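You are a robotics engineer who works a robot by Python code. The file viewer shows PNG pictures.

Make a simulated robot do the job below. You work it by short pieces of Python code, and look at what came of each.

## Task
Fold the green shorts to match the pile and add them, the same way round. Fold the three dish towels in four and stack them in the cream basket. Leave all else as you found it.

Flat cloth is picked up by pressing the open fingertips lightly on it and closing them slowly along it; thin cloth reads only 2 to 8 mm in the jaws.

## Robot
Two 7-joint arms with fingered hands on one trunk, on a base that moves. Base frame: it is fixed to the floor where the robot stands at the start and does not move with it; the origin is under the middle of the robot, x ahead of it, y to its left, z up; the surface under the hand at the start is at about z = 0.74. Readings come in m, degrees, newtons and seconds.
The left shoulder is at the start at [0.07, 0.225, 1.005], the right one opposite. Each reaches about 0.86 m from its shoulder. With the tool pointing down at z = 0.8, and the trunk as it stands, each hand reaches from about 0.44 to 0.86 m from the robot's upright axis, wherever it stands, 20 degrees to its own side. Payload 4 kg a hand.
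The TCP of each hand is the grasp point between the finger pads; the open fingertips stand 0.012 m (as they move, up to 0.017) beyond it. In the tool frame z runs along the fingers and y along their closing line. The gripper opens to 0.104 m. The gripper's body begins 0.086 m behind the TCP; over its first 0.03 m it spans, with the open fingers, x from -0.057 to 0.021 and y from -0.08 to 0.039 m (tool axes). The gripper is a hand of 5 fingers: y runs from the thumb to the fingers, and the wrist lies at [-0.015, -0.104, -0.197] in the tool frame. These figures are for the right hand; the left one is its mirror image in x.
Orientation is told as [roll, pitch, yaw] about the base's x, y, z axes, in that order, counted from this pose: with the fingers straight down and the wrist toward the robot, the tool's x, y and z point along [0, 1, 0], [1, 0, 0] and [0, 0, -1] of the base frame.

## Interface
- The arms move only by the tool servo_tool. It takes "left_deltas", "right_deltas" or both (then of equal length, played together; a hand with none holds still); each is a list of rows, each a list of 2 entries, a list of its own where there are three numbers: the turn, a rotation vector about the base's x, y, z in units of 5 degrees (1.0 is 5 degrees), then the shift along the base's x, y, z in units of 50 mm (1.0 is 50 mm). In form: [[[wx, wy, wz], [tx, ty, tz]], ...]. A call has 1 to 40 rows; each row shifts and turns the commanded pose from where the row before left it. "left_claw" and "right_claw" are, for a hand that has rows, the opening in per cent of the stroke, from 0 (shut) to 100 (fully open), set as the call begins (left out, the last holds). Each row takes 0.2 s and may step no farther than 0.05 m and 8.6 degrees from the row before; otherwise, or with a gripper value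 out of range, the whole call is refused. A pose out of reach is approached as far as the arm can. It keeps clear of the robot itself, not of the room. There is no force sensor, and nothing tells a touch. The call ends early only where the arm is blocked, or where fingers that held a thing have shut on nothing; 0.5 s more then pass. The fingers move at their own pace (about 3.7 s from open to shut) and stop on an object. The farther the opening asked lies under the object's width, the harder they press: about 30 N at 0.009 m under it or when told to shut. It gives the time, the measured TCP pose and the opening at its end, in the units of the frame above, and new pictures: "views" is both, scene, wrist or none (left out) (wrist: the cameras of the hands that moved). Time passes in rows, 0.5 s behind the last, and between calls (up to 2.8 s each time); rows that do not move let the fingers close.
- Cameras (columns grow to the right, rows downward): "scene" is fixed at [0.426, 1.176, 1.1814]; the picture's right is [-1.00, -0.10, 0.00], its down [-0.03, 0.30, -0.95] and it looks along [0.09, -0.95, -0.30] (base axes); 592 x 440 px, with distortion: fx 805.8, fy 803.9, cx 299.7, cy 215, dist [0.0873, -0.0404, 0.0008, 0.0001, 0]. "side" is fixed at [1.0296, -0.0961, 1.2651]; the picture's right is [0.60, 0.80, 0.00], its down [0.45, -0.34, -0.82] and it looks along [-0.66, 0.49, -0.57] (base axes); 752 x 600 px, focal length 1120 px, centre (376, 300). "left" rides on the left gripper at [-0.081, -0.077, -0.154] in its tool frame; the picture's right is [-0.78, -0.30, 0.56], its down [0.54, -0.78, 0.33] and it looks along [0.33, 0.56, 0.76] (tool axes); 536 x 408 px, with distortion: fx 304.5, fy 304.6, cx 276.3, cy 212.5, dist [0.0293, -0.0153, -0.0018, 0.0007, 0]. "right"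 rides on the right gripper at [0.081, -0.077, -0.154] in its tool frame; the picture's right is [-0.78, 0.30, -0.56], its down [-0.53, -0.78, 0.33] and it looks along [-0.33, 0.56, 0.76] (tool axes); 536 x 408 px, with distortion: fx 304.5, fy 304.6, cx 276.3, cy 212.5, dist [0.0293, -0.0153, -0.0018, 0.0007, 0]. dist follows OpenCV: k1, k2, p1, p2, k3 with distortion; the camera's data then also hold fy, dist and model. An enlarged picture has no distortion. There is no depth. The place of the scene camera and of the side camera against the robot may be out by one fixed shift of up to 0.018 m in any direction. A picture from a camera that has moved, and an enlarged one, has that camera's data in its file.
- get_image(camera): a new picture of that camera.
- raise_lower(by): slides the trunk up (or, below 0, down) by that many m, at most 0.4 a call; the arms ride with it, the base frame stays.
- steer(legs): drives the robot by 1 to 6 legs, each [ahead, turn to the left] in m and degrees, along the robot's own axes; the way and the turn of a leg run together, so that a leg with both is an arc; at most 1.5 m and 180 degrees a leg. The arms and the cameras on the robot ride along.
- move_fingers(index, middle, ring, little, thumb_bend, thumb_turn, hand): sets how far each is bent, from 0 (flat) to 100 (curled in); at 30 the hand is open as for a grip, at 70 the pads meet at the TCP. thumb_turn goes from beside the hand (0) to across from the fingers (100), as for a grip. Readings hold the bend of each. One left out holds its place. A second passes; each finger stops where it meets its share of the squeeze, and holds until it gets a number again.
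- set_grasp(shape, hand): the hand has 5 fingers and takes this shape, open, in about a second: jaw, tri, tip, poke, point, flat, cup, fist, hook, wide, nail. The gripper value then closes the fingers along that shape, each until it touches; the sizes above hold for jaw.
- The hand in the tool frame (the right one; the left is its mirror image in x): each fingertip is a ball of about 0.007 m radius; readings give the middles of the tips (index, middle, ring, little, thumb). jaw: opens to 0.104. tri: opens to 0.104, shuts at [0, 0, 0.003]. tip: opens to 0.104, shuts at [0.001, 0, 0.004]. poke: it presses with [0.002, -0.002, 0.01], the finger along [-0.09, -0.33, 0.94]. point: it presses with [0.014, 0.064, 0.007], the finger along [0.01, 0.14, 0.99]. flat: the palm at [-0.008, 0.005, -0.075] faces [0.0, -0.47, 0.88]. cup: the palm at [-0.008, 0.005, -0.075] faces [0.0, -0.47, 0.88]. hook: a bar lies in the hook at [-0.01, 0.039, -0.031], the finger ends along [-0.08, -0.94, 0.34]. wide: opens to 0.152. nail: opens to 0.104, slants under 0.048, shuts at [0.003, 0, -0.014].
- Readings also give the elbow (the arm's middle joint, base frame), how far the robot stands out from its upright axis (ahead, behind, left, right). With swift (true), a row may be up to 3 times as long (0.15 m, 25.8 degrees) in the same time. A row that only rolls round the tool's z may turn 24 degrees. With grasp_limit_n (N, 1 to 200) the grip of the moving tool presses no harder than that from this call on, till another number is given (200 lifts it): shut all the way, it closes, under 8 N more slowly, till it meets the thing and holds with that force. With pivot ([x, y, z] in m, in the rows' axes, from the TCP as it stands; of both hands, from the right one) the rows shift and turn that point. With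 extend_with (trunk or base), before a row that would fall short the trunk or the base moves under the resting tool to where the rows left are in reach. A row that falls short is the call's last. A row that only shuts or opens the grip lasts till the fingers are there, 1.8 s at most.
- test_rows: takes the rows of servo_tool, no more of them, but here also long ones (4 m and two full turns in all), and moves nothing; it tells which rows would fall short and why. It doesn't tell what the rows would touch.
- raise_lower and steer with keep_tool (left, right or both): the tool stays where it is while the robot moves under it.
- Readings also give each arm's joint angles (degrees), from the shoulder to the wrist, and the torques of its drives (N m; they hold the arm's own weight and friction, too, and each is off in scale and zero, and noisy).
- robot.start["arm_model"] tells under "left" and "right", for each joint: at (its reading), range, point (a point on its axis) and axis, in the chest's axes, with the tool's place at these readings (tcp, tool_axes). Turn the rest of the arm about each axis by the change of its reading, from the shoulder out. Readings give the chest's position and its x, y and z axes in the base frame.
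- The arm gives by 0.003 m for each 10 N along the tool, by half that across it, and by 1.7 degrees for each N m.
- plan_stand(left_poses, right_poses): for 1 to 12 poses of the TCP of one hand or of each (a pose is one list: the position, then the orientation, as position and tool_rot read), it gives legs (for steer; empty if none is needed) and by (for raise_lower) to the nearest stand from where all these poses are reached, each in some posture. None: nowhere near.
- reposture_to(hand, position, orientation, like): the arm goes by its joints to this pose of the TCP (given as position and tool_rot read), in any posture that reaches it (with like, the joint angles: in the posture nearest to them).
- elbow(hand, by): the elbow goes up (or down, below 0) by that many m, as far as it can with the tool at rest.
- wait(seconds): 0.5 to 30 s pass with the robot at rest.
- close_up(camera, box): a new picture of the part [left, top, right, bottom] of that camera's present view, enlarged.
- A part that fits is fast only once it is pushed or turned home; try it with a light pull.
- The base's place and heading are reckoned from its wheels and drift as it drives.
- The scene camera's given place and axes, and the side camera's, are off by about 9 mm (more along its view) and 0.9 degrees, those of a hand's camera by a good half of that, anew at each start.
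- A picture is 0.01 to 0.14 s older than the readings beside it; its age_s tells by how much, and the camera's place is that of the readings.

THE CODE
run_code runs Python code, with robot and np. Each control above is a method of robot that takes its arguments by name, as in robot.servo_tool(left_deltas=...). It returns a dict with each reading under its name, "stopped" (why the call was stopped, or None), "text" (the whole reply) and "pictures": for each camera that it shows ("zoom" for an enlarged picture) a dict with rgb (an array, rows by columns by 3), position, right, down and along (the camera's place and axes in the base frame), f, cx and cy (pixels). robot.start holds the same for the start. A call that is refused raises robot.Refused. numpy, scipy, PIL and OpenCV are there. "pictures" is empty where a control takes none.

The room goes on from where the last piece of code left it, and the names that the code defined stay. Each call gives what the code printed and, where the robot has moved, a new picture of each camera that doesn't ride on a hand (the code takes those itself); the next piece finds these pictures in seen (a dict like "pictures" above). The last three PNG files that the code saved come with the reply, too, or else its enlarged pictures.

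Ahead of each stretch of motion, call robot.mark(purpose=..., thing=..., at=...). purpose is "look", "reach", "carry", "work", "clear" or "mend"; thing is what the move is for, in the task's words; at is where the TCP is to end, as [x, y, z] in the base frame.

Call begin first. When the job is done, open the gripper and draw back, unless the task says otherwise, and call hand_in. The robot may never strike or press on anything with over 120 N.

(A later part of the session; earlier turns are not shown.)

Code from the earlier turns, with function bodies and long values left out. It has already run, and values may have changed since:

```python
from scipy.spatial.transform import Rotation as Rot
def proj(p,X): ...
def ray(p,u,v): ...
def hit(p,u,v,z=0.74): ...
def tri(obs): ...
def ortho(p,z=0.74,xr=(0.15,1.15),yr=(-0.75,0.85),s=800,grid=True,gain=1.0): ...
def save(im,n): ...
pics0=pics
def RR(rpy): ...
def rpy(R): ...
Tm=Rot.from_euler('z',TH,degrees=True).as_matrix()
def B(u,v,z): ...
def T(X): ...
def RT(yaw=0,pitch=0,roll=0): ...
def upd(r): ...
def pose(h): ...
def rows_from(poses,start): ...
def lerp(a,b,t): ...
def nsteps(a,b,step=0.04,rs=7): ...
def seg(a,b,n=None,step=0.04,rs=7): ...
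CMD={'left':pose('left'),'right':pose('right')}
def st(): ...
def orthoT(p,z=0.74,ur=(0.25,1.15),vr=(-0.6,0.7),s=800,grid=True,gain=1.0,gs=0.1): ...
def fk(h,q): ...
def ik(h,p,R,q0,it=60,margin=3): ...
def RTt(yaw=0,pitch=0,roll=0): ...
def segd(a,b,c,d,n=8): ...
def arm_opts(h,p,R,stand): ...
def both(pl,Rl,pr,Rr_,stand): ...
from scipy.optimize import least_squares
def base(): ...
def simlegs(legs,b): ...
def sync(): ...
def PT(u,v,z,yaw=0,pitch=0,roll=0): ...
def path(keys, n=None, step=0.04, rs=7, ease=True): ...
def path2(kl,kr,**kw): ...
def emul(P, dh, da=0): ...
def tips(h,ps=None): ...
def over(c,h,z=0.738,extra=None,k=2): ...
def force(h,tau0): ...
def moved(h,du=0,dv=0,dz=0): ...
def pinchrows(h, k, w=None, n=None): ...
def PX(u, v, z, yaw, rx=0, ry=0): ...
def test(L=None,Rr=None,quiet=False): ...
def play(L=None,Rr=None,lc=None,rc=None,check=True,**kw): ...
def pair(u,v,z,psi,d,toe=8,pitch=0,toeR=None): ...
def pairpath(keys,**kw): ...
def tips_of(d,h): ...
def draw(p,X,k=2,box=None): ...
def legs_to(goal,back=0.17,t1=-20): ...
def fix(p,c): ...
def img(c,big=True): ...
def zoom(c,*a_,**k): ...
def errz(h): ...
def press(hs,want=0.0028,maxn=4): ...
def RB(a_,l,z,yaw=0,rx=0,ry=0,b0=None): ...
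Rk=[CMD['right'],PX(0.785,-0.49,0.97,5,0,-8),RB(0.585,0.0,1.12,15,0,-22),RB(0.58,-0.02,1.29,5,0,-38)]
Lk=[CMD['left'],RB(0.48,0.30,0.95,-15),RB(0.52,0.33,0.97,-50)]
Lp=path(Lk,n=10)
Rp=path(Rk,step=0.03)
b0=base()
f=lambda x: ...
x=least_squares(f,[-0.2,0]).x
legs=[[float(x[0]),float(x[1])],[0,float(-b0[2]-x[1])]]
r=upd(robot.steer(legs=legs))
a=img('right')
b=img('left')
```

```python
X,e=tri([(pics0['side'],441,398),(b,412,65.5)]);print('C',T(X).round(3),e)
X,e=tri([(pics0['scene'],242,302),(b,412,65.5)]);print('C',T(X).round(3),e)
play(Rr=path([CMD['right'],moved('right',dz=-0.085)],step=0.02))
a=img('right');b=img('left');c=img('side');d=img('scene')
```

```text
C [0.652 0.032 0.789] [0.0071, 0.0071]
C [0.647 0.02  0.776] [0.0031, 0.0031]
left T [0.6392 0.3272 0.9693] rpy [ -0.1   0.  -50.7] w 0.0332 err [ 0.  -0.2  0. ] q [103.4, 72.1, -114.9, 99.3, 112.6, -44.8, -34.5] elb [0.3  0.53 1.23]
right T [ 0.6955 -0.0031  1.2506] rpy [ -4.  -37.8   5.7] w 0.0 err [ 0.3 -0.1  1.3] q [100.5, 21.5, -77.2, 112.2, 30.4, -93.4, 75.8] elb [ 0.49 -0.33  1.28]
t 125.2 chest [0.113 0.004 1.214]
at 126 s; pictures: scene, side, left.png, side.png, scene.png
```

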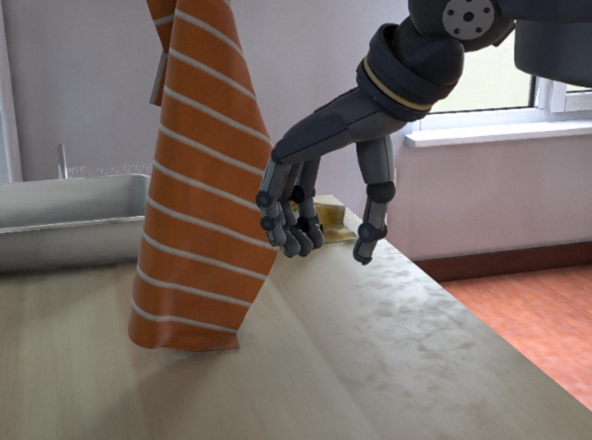

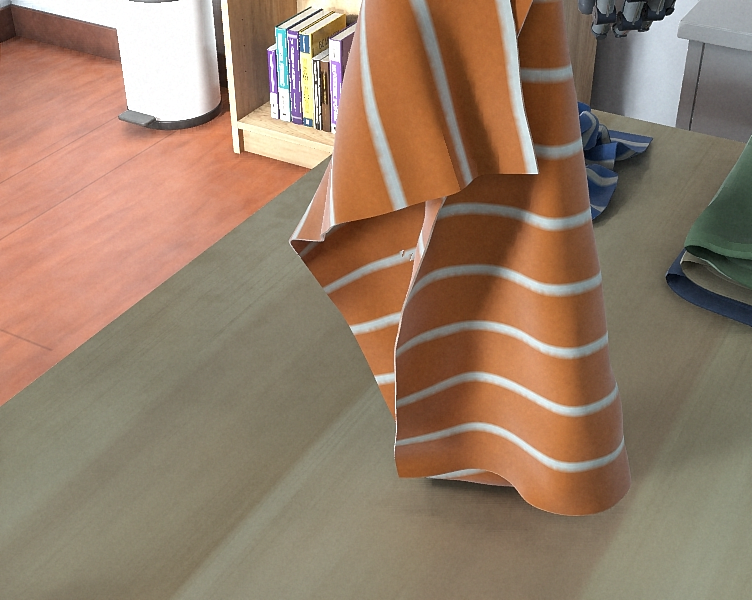

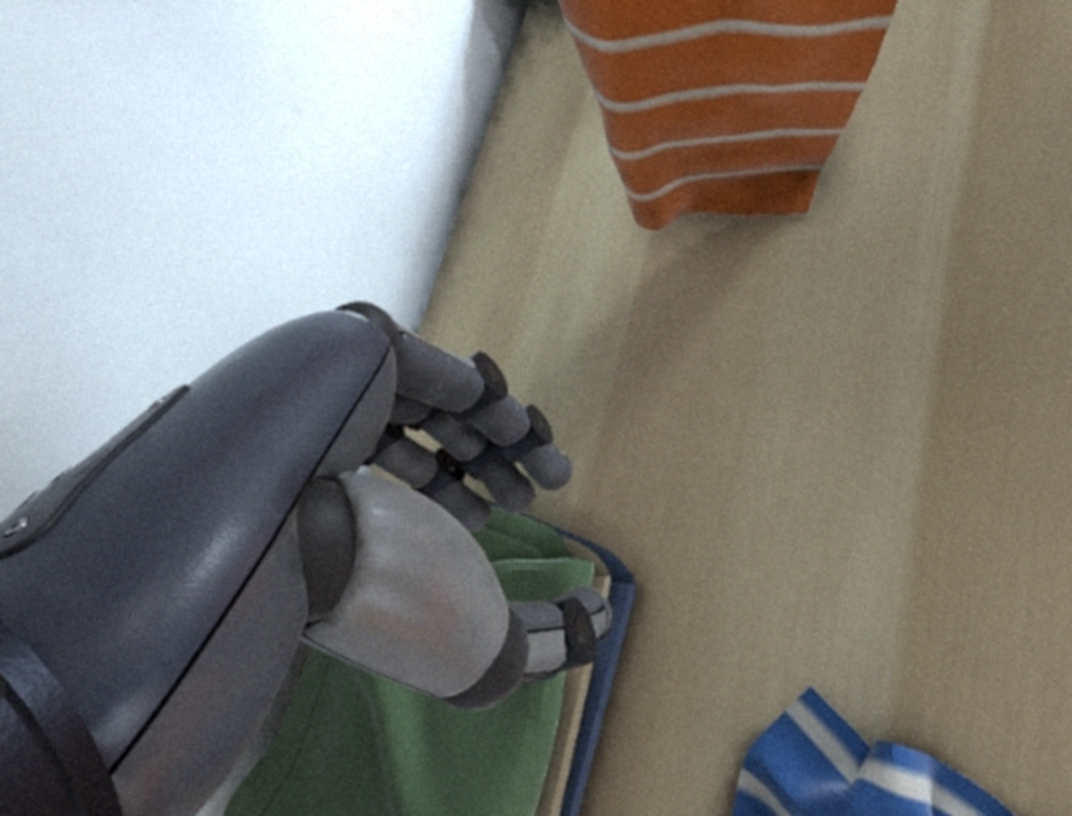

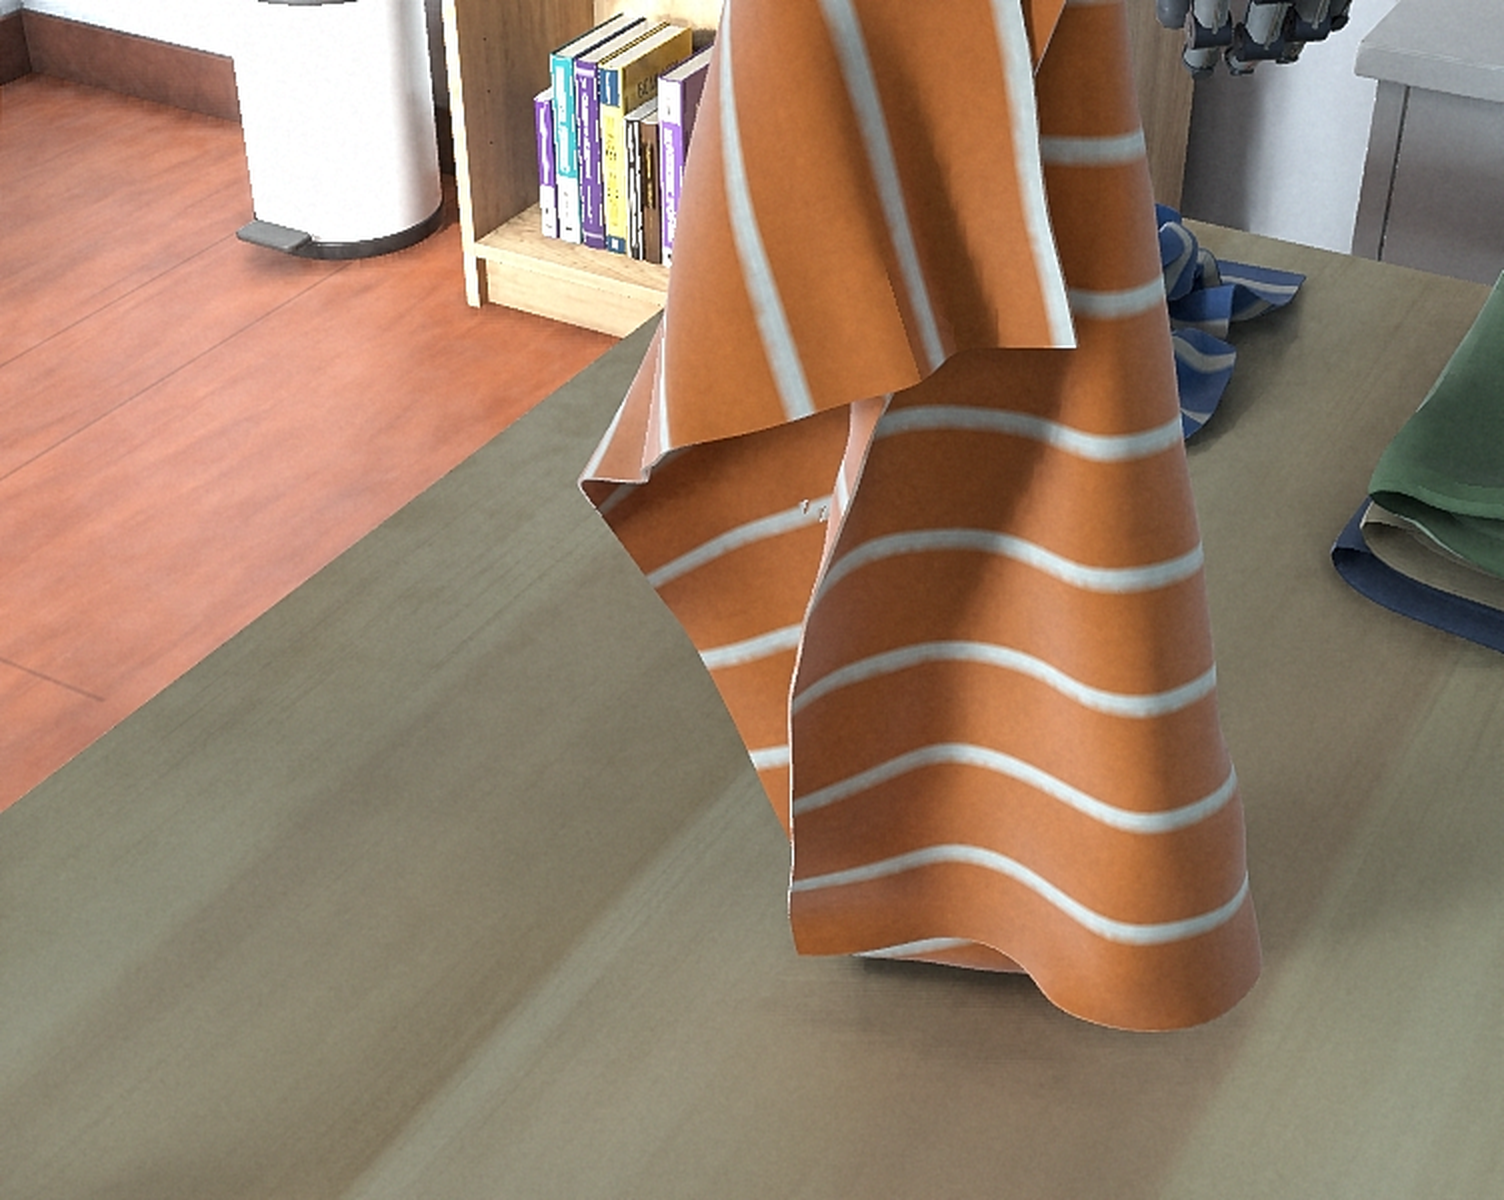

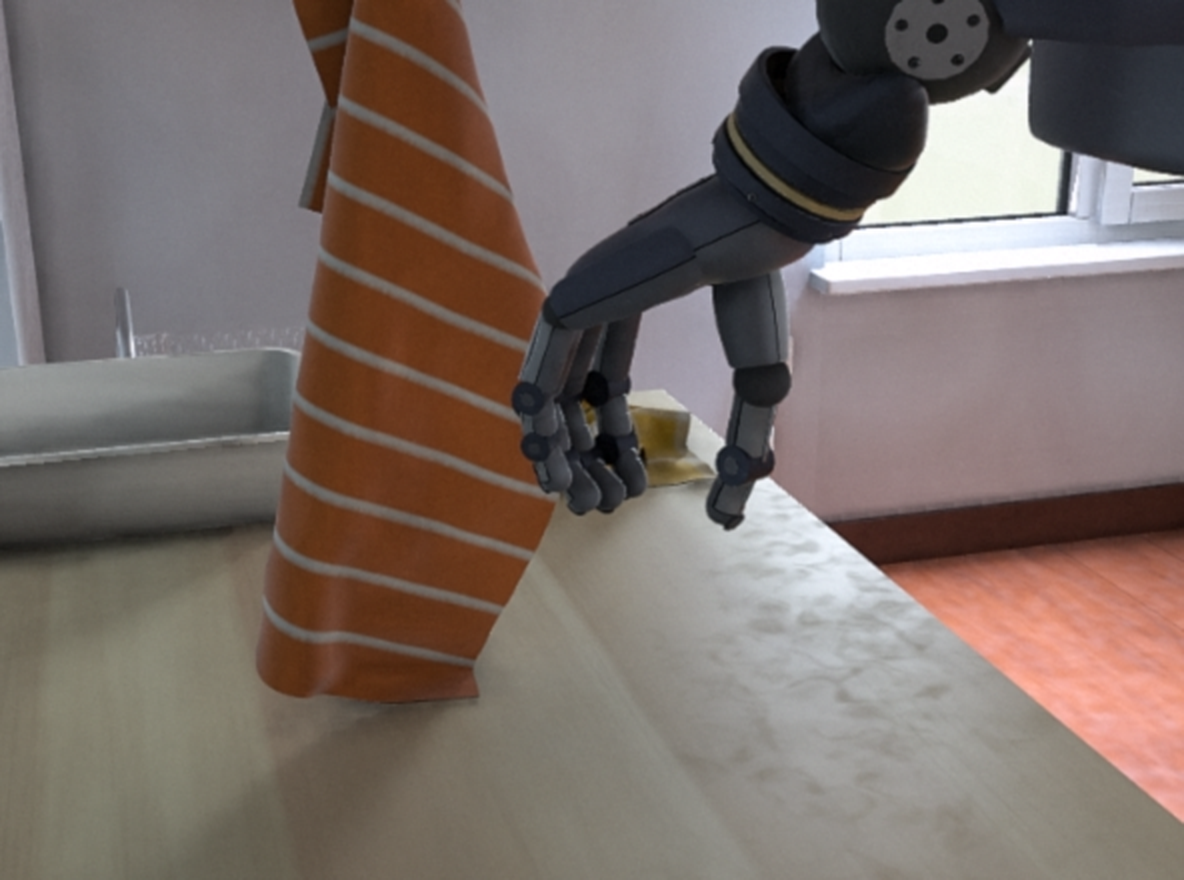

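```python
def tp(h,pos,yaw,w,which,pitch=0):
    sg=1 if h=='right' else -1
    o={'t':[0,-(w/2+0.007),0.0025],'i':[0.006*sg,w/2+0.007,0.004],'m':[-0.011*sg,w/2+0.007,0.004],'r':[-0.027*sg,w/2+0.008,0]}[which]
    return B(*pos)+RT(yaw,pitch)@np.array(o)
t0l=tips_of(robot.start,'left');t0r=tips_of(robot.start,'right')
obs_side=[(t0l[4],291.3,111.3),(t0l[0],369.7,166.7),(t0l[1],388.7,164.3),(t0l[2],406,153.7),
 (tp('right',(0.5624,0.3146,0.7847),78,0.0489,'t'),468.5,218.5),(tp('right',(0.5624,0.3146,0.7847),78,0.0489,'i'),507,190),(tp('right',(0.5624,0.3146,0.7847),78,0.0489,'r'),539,196.5),
 (tp('left',(0.7005,0.0007,0.891),-6.7,0.0948,'t'),408,305),(tp('left',(0.7005,0.0007,0.891),-6.7,0.0948,'i'),562,380),
 (tp('left',(0.7393,0.0399,0.9599),-15,0.0416,'t'),541,204),(tp('left',(0.7393,0.0399,0.9599),-15,0.0416,'i'),622,250),
 (tp('left',(0.7532,-0.003,0.9096),-8.7,0.0945,'t'),487,308),(tp('left',(0.7532,-0.003,0.9096),-8.7,0.0945,'i'),651,388),
 (tp('left',(0.7033,-0.0322,0.7578),-6.9,0.0718,'t'),399,504),(tp('left',(0.7033,-0.0322,0.7578),-6.9,0.0718,'i'),508,575),
 (tp('left',(0.7514,-0.2001,0.9199),-20.3,0.0332,'t'),348,532)]
obs_scene=[(t0r[0],230.7,114.7),(t0r[4],309.3,115),(t0l[4],505,273.7),(t0l[1],389,278),
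 (tp('left',(0.7393,0.0399,0.9599),-15,0.0416,'t'),192,178),(tp('left',(0.7532,-0.003,0.9096),-8.7,0.0945,'t'),195,208),
 (tips('left')[4],362.5,254),(tips('left')[0],314,245),(tp('left',(0.7514,-0.2001,0.9199),-20.3,0.0332,'t'),152,162),
 (tp('right',(0.6803,0.3005,0.9507),15.1,0.0521,'t',-4.8),313,261),(tp('left',(0.7033,-0.0322,0.7578),-6.9,0.0718,'t'),229,314)]
def adj(p,x):
    q=dict(p);Rm=Rot.from_rotvec(x[3:]).as_matrix();q['position']=p['position']+x[:3]
    for k in('right','down','along'):q[k]=Rm@p[k]
    return q
CAL={}
for c,ob in(('side',obs_side),('scene',obs_scene)):
    X=np.array([o[0] for o in ob]);U=np.array([o[1:] for o in ob],float)
    f=lambda x:np.r_[((proj(adj(pics0[c],x),X)-U)/3).ravel(),x[:3]/0.012,x[3:]/0.012]
    s=least_squares(f,np.zeros(6));CAL[c]=s.x;print(c,s.x.round(4),(s.fun[:-6]*3).reshape(-1,2).round(1).tolist())
_fix=fix
def fix(p,c): return adj(p,CAL[c]) if c in CAL else _fix(p,c)
c=img('side',False);d=img('scene',False)
for nm,o in [('B',[(c,537.5,174),(d,150,103)]),('C',[(b,403.5,106.5),(d,239,348.5)])]:
    X,e=tri(o);print(nm,T(X).round(4),e)
sd=fix(pics0['side'],'side');print(T(hit(sd,437,75,0.741)),T(hit(sd,556,234,0.743)),T(hit(sd,386,180,0.743)))
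```

```text
side [-0.0027  0.002   0.0114 -0.0025 -0.0006 -0.0011] [[0.2, 1.4], [0.1, 0.8], [-1.5, -0.5], [0.1, -0.6], [1.8, -1.6], [1.4, -0.1], [0.3, 1.3], [-0.7, -0.5], [-1.9, -0.4], [3.3, 0.3], [-3.5, -2.7], [-0.1, -1.7], [1.2, 1.3], [-1.2, 2.1], [-2.1, 0.6], [2.7, 0.2]]
scene [ 0.0041 -0.0197  0.0125  0.0067 -0.0014  0.0063] [[0.1, 1.9], [0.5, 1.4], [-1.7, 1.5], [-0.2, -2.0], [-1.7, 0.1], [2.5, 1.5], [0.5, 1.5], [2.1, -2.7], [-0.5, 0.9], [-1.3, -2.0], [-0.8, -1.6]]
B [ 0.7417 -0.0427  1.0266] [0.0001, 0.0001]
C [0.6632 0.0537 0.7433] [0.0017, 0.0017]
[0.34439906 0.62294686 0.741     ] [0.60890722 0.3565095  0.743     ] [0.4235346  0.36654332 0.743     ]
at 126 s; pictures: none, as the robot has not moved
```

```python
for u,v in [(398,477),(490,470),(540,505),(590,515),(630,490)]:
    print((u,v),[T(hit(c,u,v,z)).round(3).tolist() for z in (0.745,0.765,0.785)])
for u,v in [(403,106),(340,107),(325,113),(316,108)]:
    print((u,v),[T(hit(b,u,v,z)).round(3).tolist() for z in (0.745,0.765)])
print(T(hit(c,291,241,0.92)),T(hit(c,397,345,0.87)))
```

```text
(398, 477) [[0.642, 0.006, 0.745], [0.653, -0.013, 0.765], [0.663, -0.031, 0.785]]
(490, 470) [[0.693, 0.044, 0.745], [0.701, 0.024, 0.765], [0.71, 0.004, 0.785]]
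(540, 505) [[0.736, 0.03, 0.745], [0.743, 0.011, 0.765], [0.749, -0.008, 0.785]]
(590, 515) [[0.768, 0.038, 0.745], [0.773, 0.019, 0.765], [0.779, -0.001, 0.785]]
(630, 490) [[0.782, 0.074, 0.745], [0.787, 0.053, 0.765], [0.792, 0.032, 0.785]]
(403, 106) [[0.662, 0.055, 0.745], [0.655, 0.07, 0.765]]
(340, 107) [[0.762, 0.041, 0.745], [0.749, 0.057, 0.765]]
(325, 113) [[0.787, 0.049, 0.745], [0.773, 0.064, 0.765]]
(316, 108) [[0.808, 0.036, 0.745], [0.793, 0.052, 0.765]]
[ 0.57472252 -0.00961773  0.92      ] [ 0.6492574  -0.01002193  0.87      ]
at 126 s; pictures: none, as the robot has not moved
```

```python
robot.mark(purpose='reach',thing='orange dish towel',at=[float(x) for x in B(0.672,0.05,0.753)])
Lp,Rp=path2([CMD['left'],PX(0.655,0.13,0.85,-48),PX(0.665,0.075,0.79,-48)],[CMD['right'],moved('right',dv=-0.015,dz=-0.02)],step=0.03)
play(Lp,Rp)
b=img('left');over('left','left',0.743);d=img('scene')
save(orthoT(b,0.743,(0.58,0.85),(-0.1,0.15),2500),'o1')
```

```text
left T [0.6647 0.0744 0.7902] rpy [  0.    0.1 -48.2] w 0.0332 err [-0.3 -0.6  0.2] q [79.6, 32.2, -116.4, 89.5, 58.2, -23.9, 31.8] elb [0.47 0.39 1.15]
right T [ 0.6955 -0.0189  1.2305] rpy [ -4.  -37.8   5.7] w 0.0 err [ 0.3 -0.9  1.2] q [98.5, 24.7, -78.4, 115.2, 28.6, -92.4, 76.8] elb [ 0.48 -0.34  1.26]
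t 129.2 chest [0.113 0.003 1.214]
at 130 s; pictures: scene, side, left_o.png, scene.png, o1.png
```

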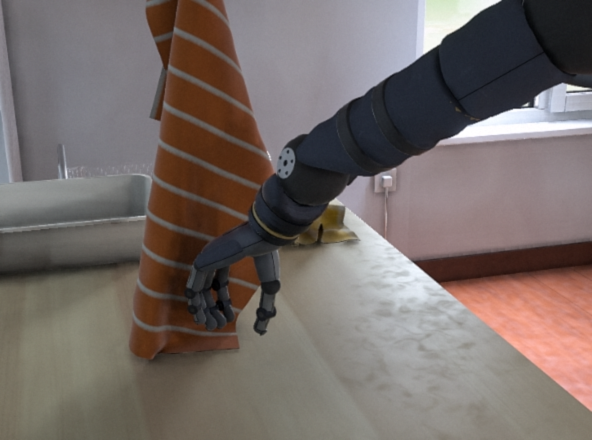

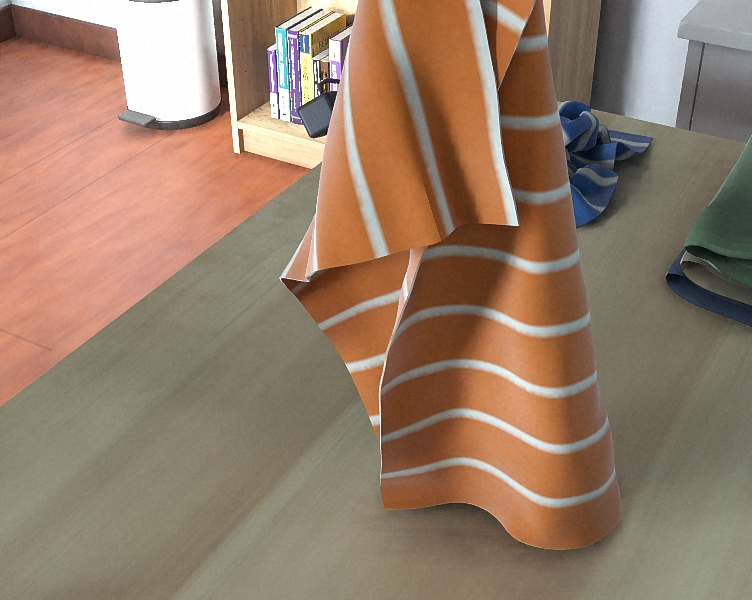

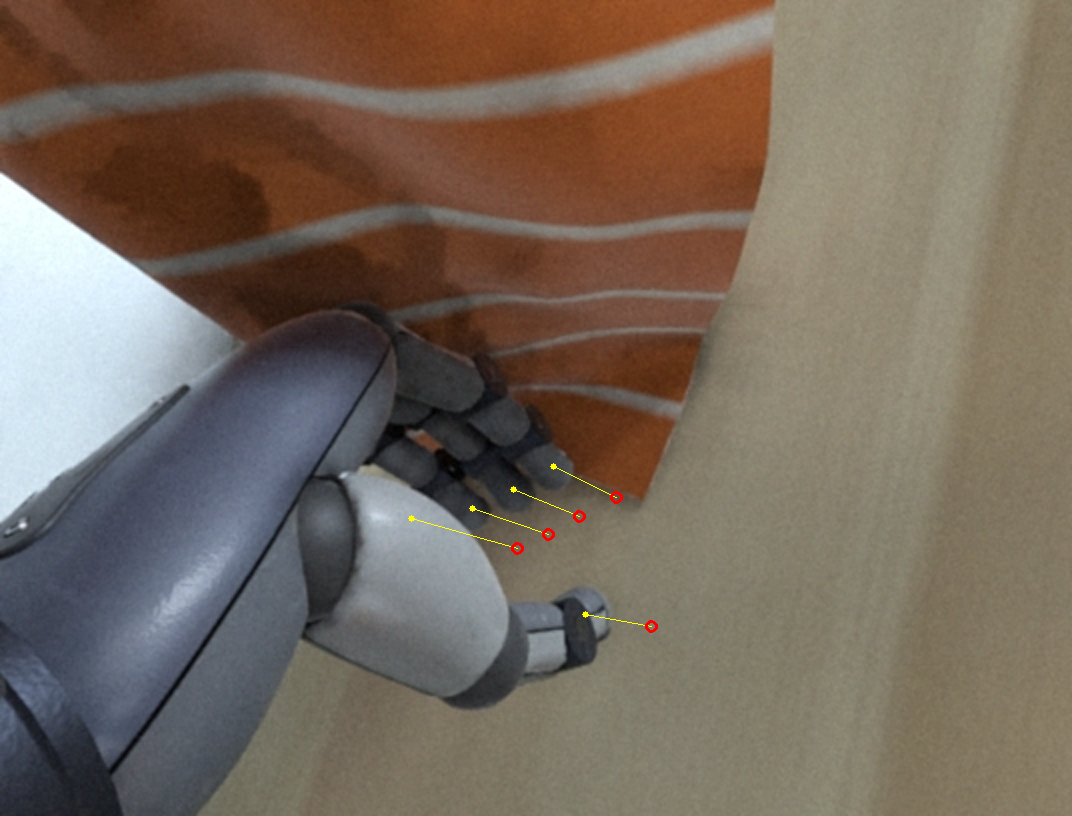

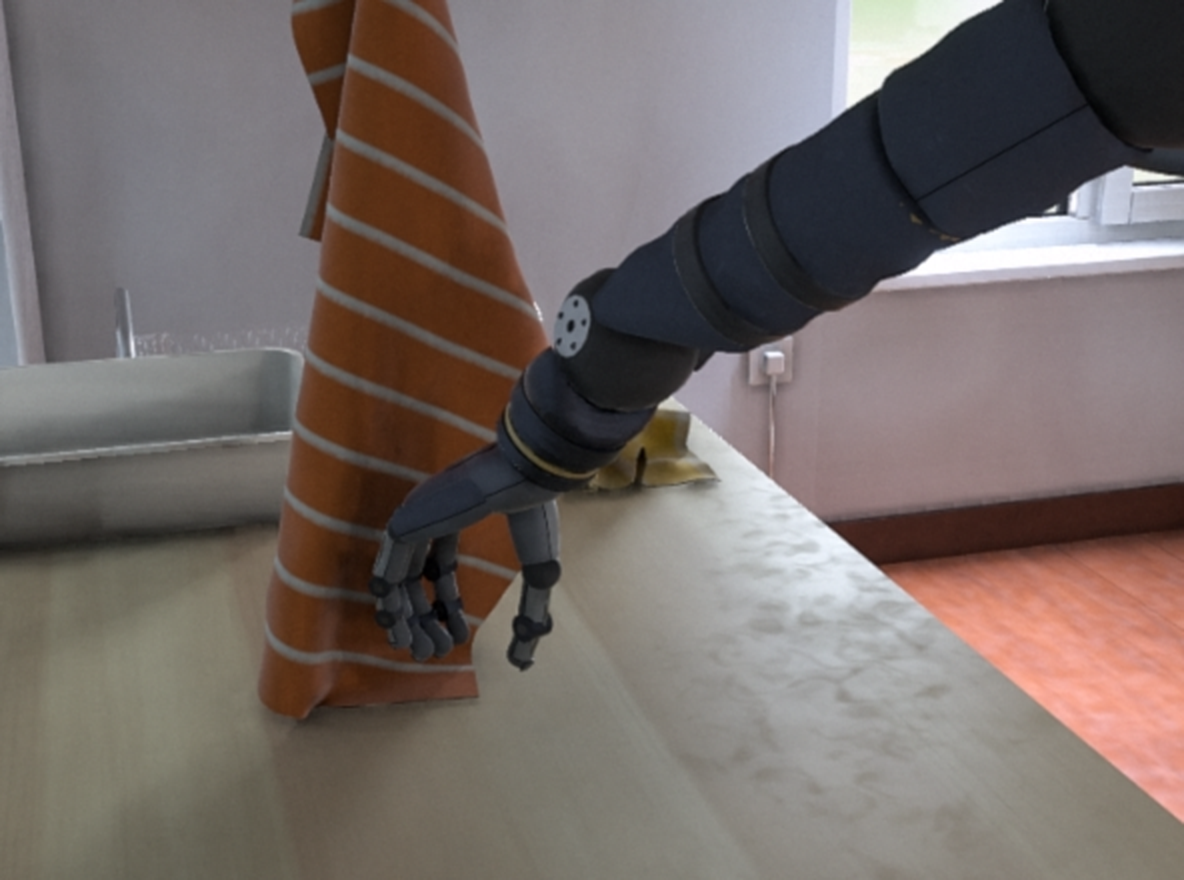

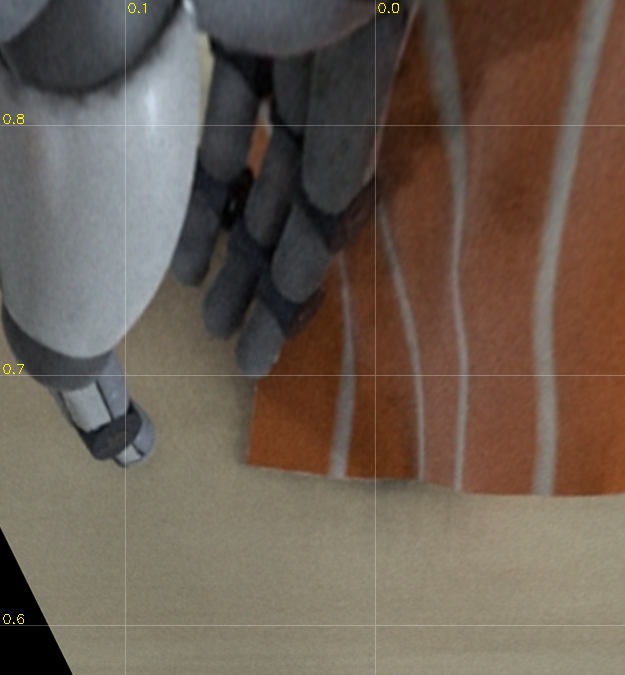

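```python
play(L=path([CMD['left'],PX(0.677,0.043,0.772,-58),PX(0.678,0.040,0.7505,-58)],step=0.011))
press(['left'])
play(L=[CMD['left']]*8,lc=0,grasp_limit_n=15)
robot.mark(purpose='work',thing='orange dish towel',at=[float(x) for x in B(0.8,0.27,1.06)])
Lp,Rp=path2([CMD['left'],PX(0.68,0.05,0.79,-60),PX(0.695,0.10,0.84,-65)],[CMD['right'],moved('right',du=0.02,dv=-0.05,dz=0.0)],step=0.025)
play(Lp,Rp)
b=img('left')
```

```text
left T [0.6785 0.0383 0.7536] rpy [  0.   -0.4 -57.8] w 0.0332 err [ 0.5 -1.7  3.1] q [77.7, 22.4, -120.8, 75.7, 85.7, -15.7, 1.0] elb [0.49 0.33 1.14]
right T [ 0.6946 -0.0185  1.231 ] rpy [ -4.  -37.8   5.7] w 0.0 err [-0.6 -0.6  1.7] q [98.5, 24.7, -78.4, 115.2, 28.6, -92.4, 76.8] elb [ 0.48 -0.34  1.26]
t 132.1 chest [0.112 0.004 1.214]
left T [0.6789 0.0382 0.7539] rpy [  0.1  -0.3 -57.9] w 0.0 err [ 0.9 -1.8  3.4] q [77.8, 22.3, -120.8, 75.7, 85.6, -15.8, 1.1] elb [0.49 0.33 1.14]
right T [ 0.6948 -0.0188  1.231 ] rpy [ -4.  -37.8   5.7] w 0.0 err [-0.4 -0.9  1.7] q [98.5, 24.7, -78.4, 115.2, 28.6, -92.4, 76.8] elb [ 0.48 -0.34  1.26]
t 135.7 chest [0.113 0.003 1.214]
left T [0.6949 0.0996 0.8404] rpy [ -0.   -0.1 -64.9] w 0.0 err [-0.1 -0.4  0.4] q [82.4, 34.9, -110.1, 81.5, 106.3, -30.4, -29.7] elb [0.46 0.4  1.17]
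right T [ 0.7154 -0.0686  1.2301] rpy [ -4.1 -37.7   5.7] w 0.0 err [ 0.2 -0.6  0.8] q [97.4, 33.3, -77.7, 116.1, 29.5, -85.5, 73.2] elb [ 0.46 -0.39  1.25]
t 137.7 chest [0.113 0.004 1.214]
at 138 s; pictures: scene, side, left.png
```

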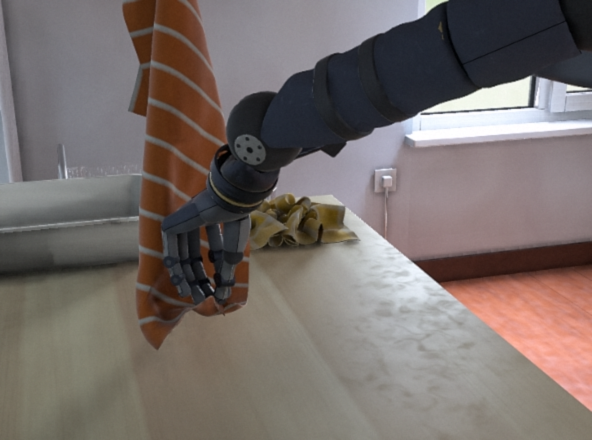

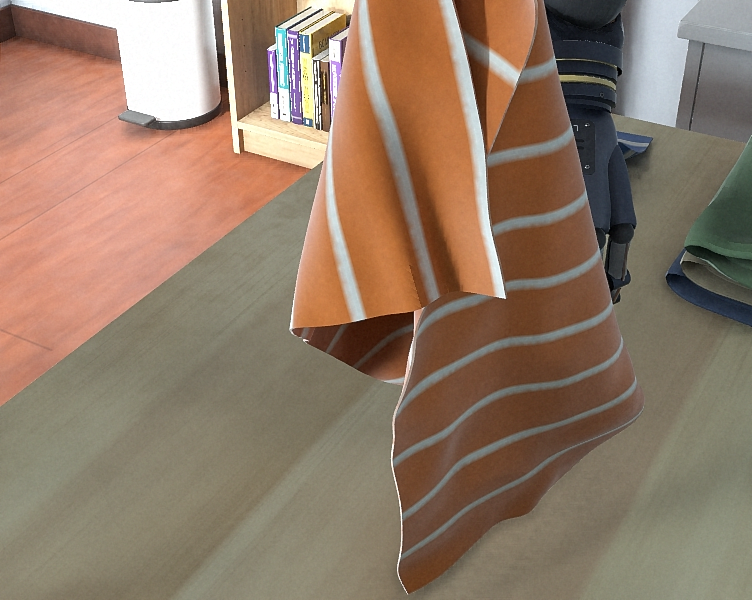

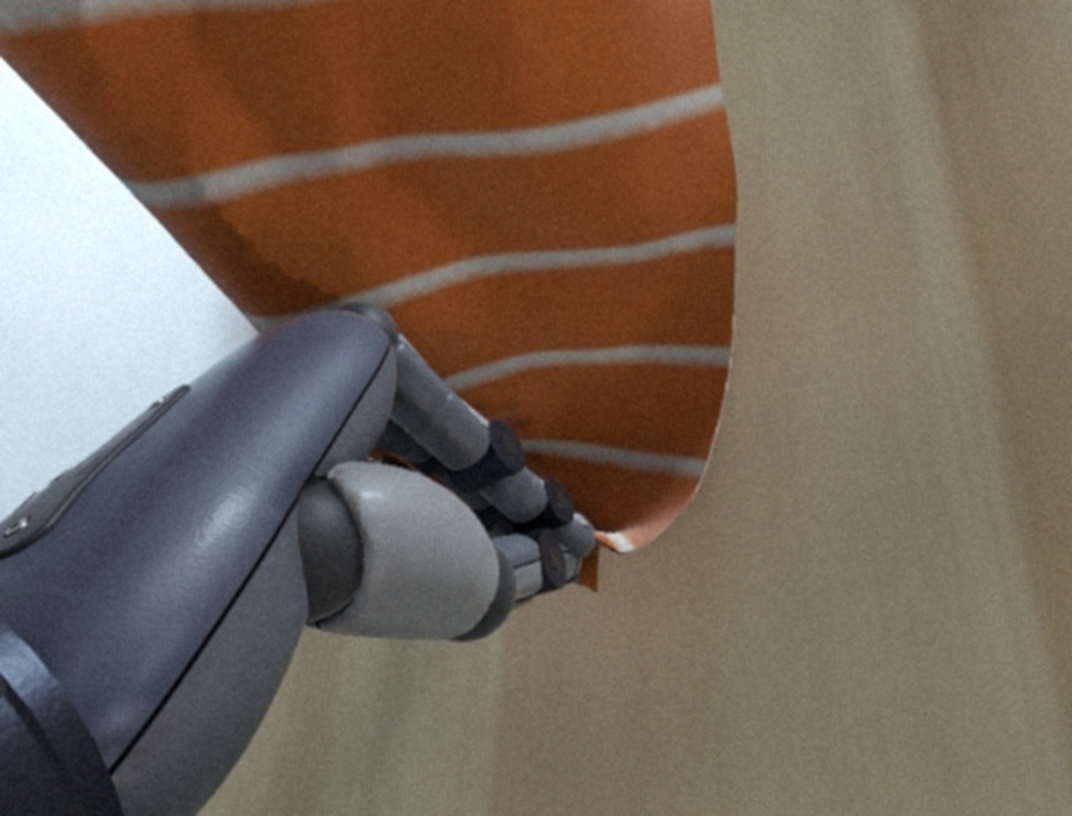

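```python
Lk=[CMD['left'],PX(0.77,0.14,0.96,-70,0,-15),PX(0.875,0.125,1.07,-70,0,-35)]
Rk=[CMD['right'],PX(0.70,-0.20,1.19,15,0,-35),PX(0.675,-0.325,1.09,25,0,-30)]
Lp,Rp=path2(Lk,Rk,step=0.025)
print(max(np.linalg.norm(l[0]-r[0]) for l,r in zip(Lp,Rp)))
play(Lp,Rp)
b=img('left');a=img('right')
```

```text
0.49284886121406424
left T [0.8751 0.1243 1.0699] rpy [ 33.4 -11.3 -73.6] w 0.0 err [ 0.1 -0.7 -0.1] q [93.1, 32.2, -94.6, 65.9, 106.7, -31.7, -55.4] elb [0.48 0.38 1.23]
right T [ 0.6754 -0.3257  1.091 ] rpy [-13.9 -26.9  28.3] w 0.0 err [ 0.4 -0.7  1. ] q [83.8, 83.2, -82.3, 119.6, 55.5, -32.6, 25.0] elb [ 0.24 -0.55  1.21]
t 143.4 chest [0.113 0.004 1.212]
at 144 s; pictures: scene, side, left.png, right.png
```

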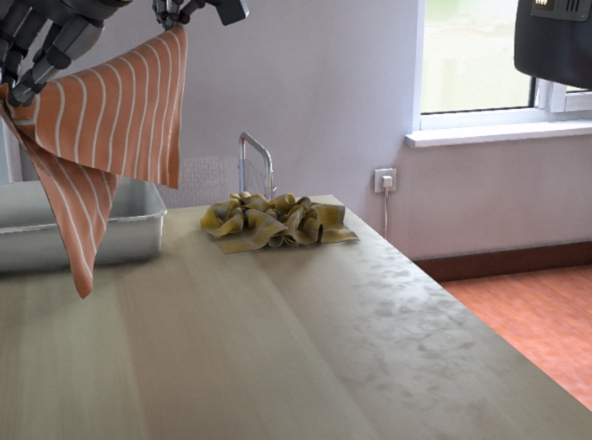

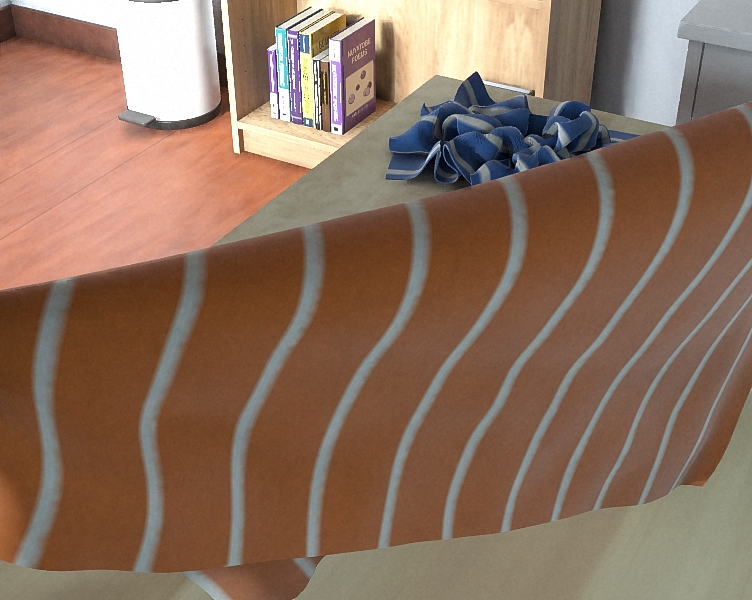

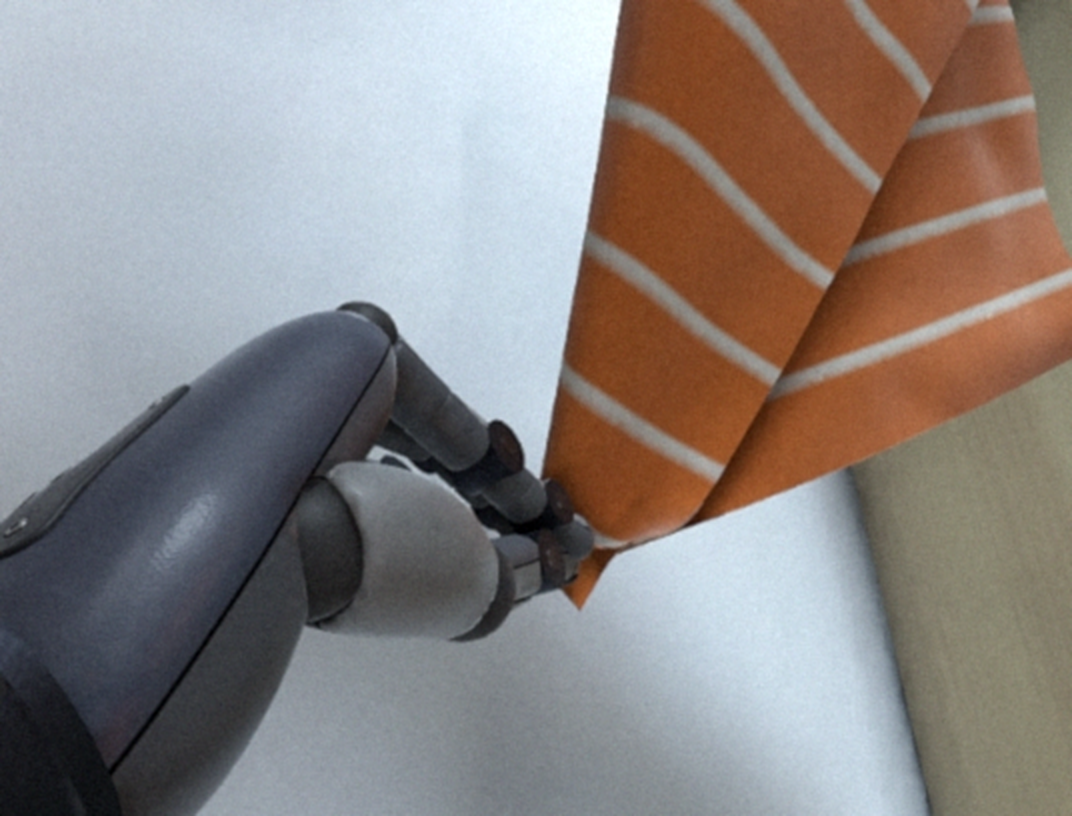

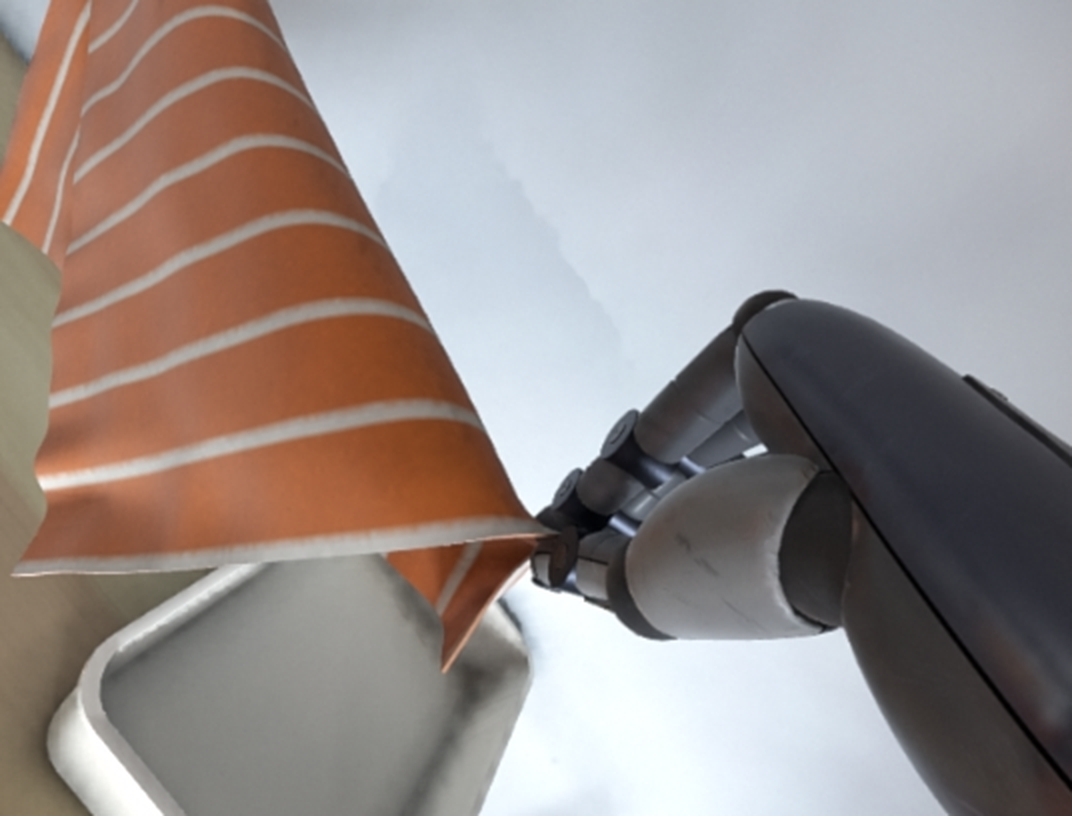

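```python
Lk=[CMD['left'],PX(0.872,0.14,1.03,-70,0,-35),PX(0.83,0.165,0.99,-72,0,-30),PX(0.73,0.215,0.885,-76,0,-15),PX(0.665,0.25,0.80,-80,0,-5),PX(0.635,0.268,0.762,-80,0,0)]
Rk=[CMD['right'],PX(0.672,-0.31,1.04,25,0,-30),PX(0.63,-0.285,0.995,28,0,-22),PX(0.53,-0.235,0.885,35,0,-8),PX(0.465,-0.20,0.80,40,0,0),PX(0.435,-0.182,0.762,40,0,0)]
Lp,Rp=path2(Lk,Rk,step=0.028)
print(max(np.linalg.norm(l[0]-r[0]) for l,r in zip(Lp,Rp)))
play(Lp,Rp)
b=img('left');a=img('right');c=img('side',False)
save(orthoT(c,0.744,(0.33,1.0),(-0.3,0.4),1200),'o1')
```

```text
0.49410701908979954
left T [0.6349 0.2675 0.7626] rpy [  0.    0.  -80.1] w 0.0 err [-0.1 -0.5  0.6] q [64.3, 52.1, -96.4, 74.6, 123.9, -45.2, -80.9] elb [0.38 0.47 1.12]
right T [ 0.435  -0.1825  0.763 ] rpy [ 0.1 -0.3 39.9] w 0.0 err [-0.  -0.5  1. ] q [46.1, 67.5, -101.6, 128.4, 5.1, -37.0, 58.0] elb [ 0.28 -0.52  1.11]
t 149.3 chest [0.113 0.004 1.213]
at 149 s; pictures: scene, side, left.png, right.png, o1.png
```

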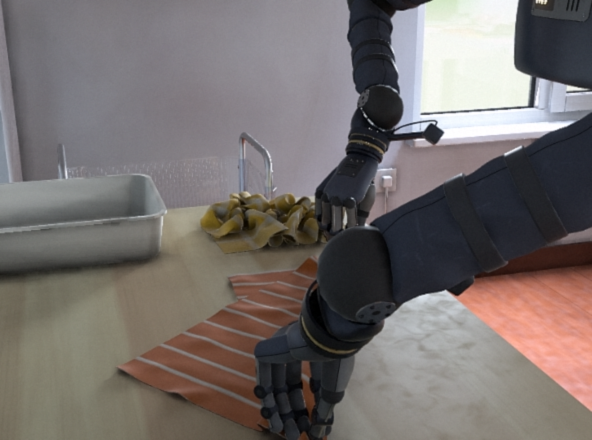

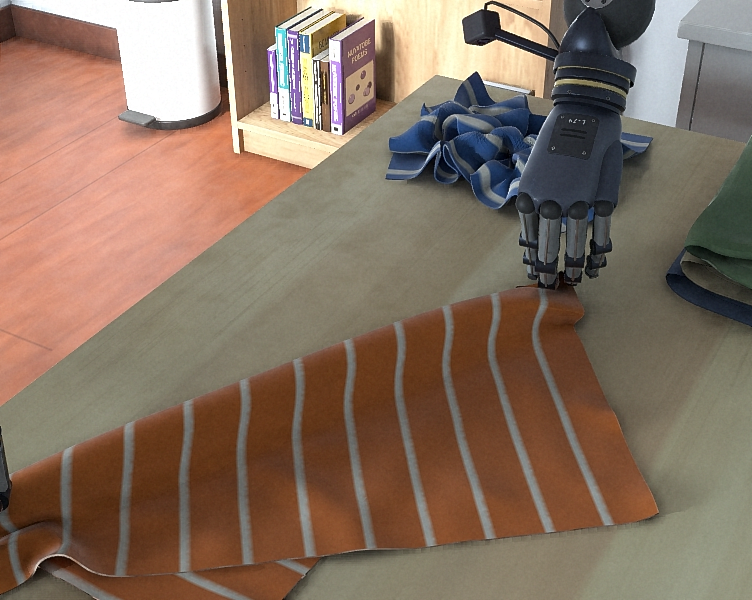

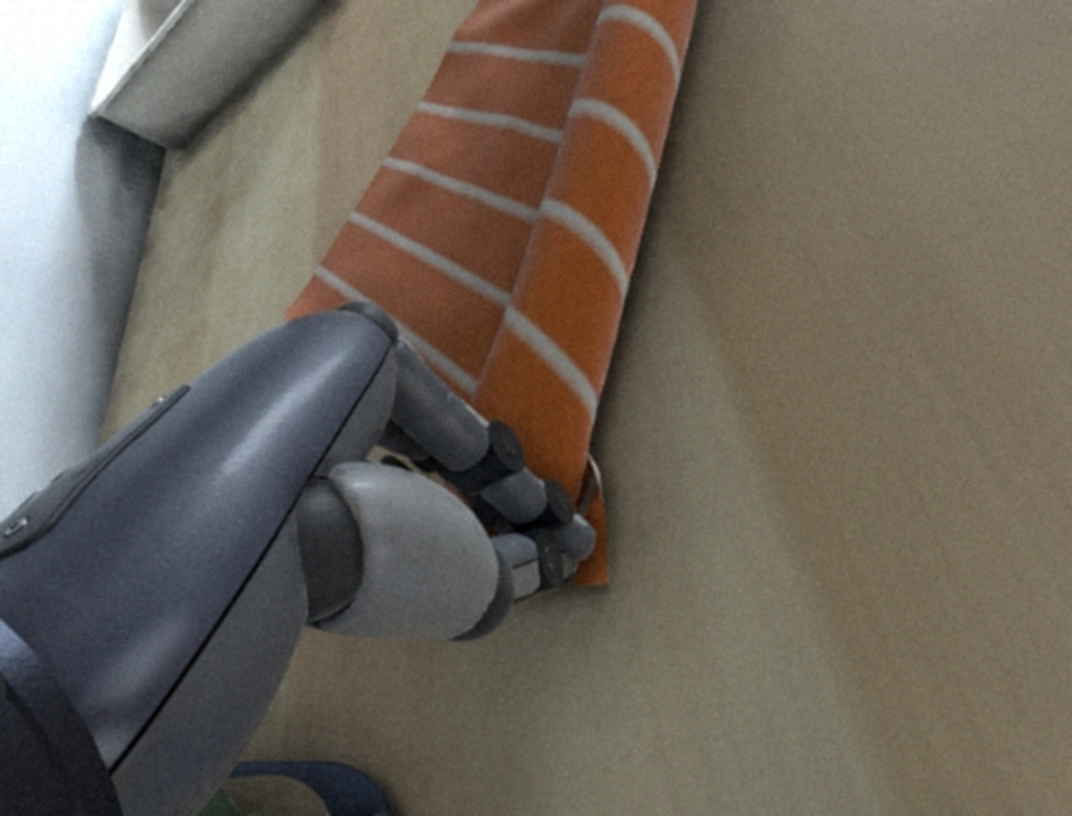

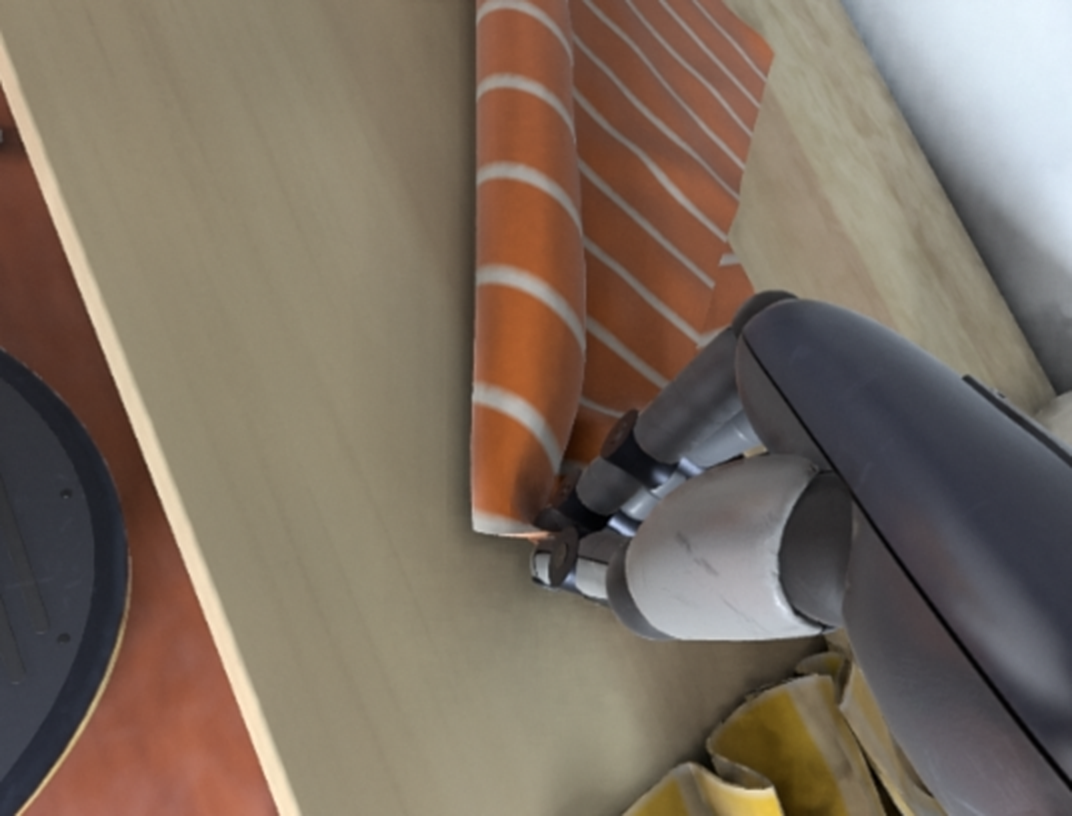

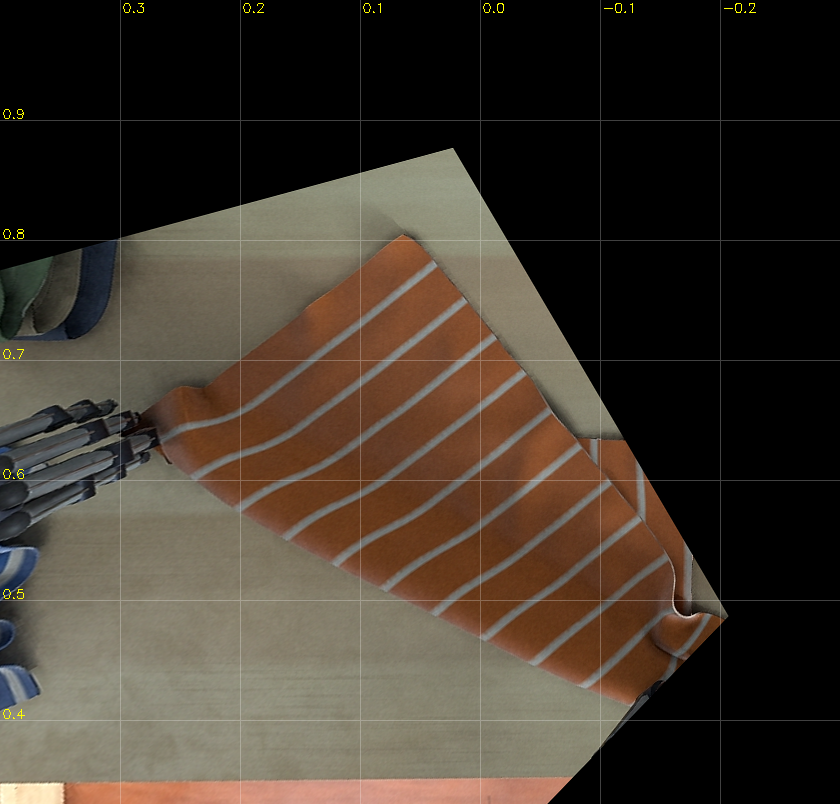

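```python
robot.mark(purpose='reach',thing='orange dish towel',at=[float(x) for x in B(0.79,0.066,0.751)])
Rp=seg(CMD['right'],PX(0.432,-0.187,0.77,40),5)+path([PX(0.432,-0.187,0.77,40),PX(0.44,-0.20,0.82,40),PX(0.66,-0.06,0.85,42),PX(0.787,0.064,0.785,42)],step=0.035)
play(Rr=Rp,rc=32)
a=img('right');over('right','right',0.743)
save(orthoT(a,0.744,(0.7,0.9),(-0.05,0.2),3000),'o1')
```

```text
left T [0.635  0.2678 0.7623] rpy [  0.    0.  -80.1] w 0.0 err [ 0.  -0.2  0.3] q [64.3, 52.0, -96.5, 74.4, 123.9, -45.1, -81.0] elb [0.38 0.47 1.12]
right T [0.7867 0.0632 0.7861] rpy [ 0.1  0.1 42.1] w 0.0329 err [-0.3 -0.8  1.1] q [67.4, -1.8, -92.1, 36.8, 78.8, -34.4, -2.5] elb [ 0.48 -0.19  1.09]
t 154.3 chest [0.113 0.004 1.214]
at 155 s; pictures: scene, side, right.png, right_o.png, o1.png
```

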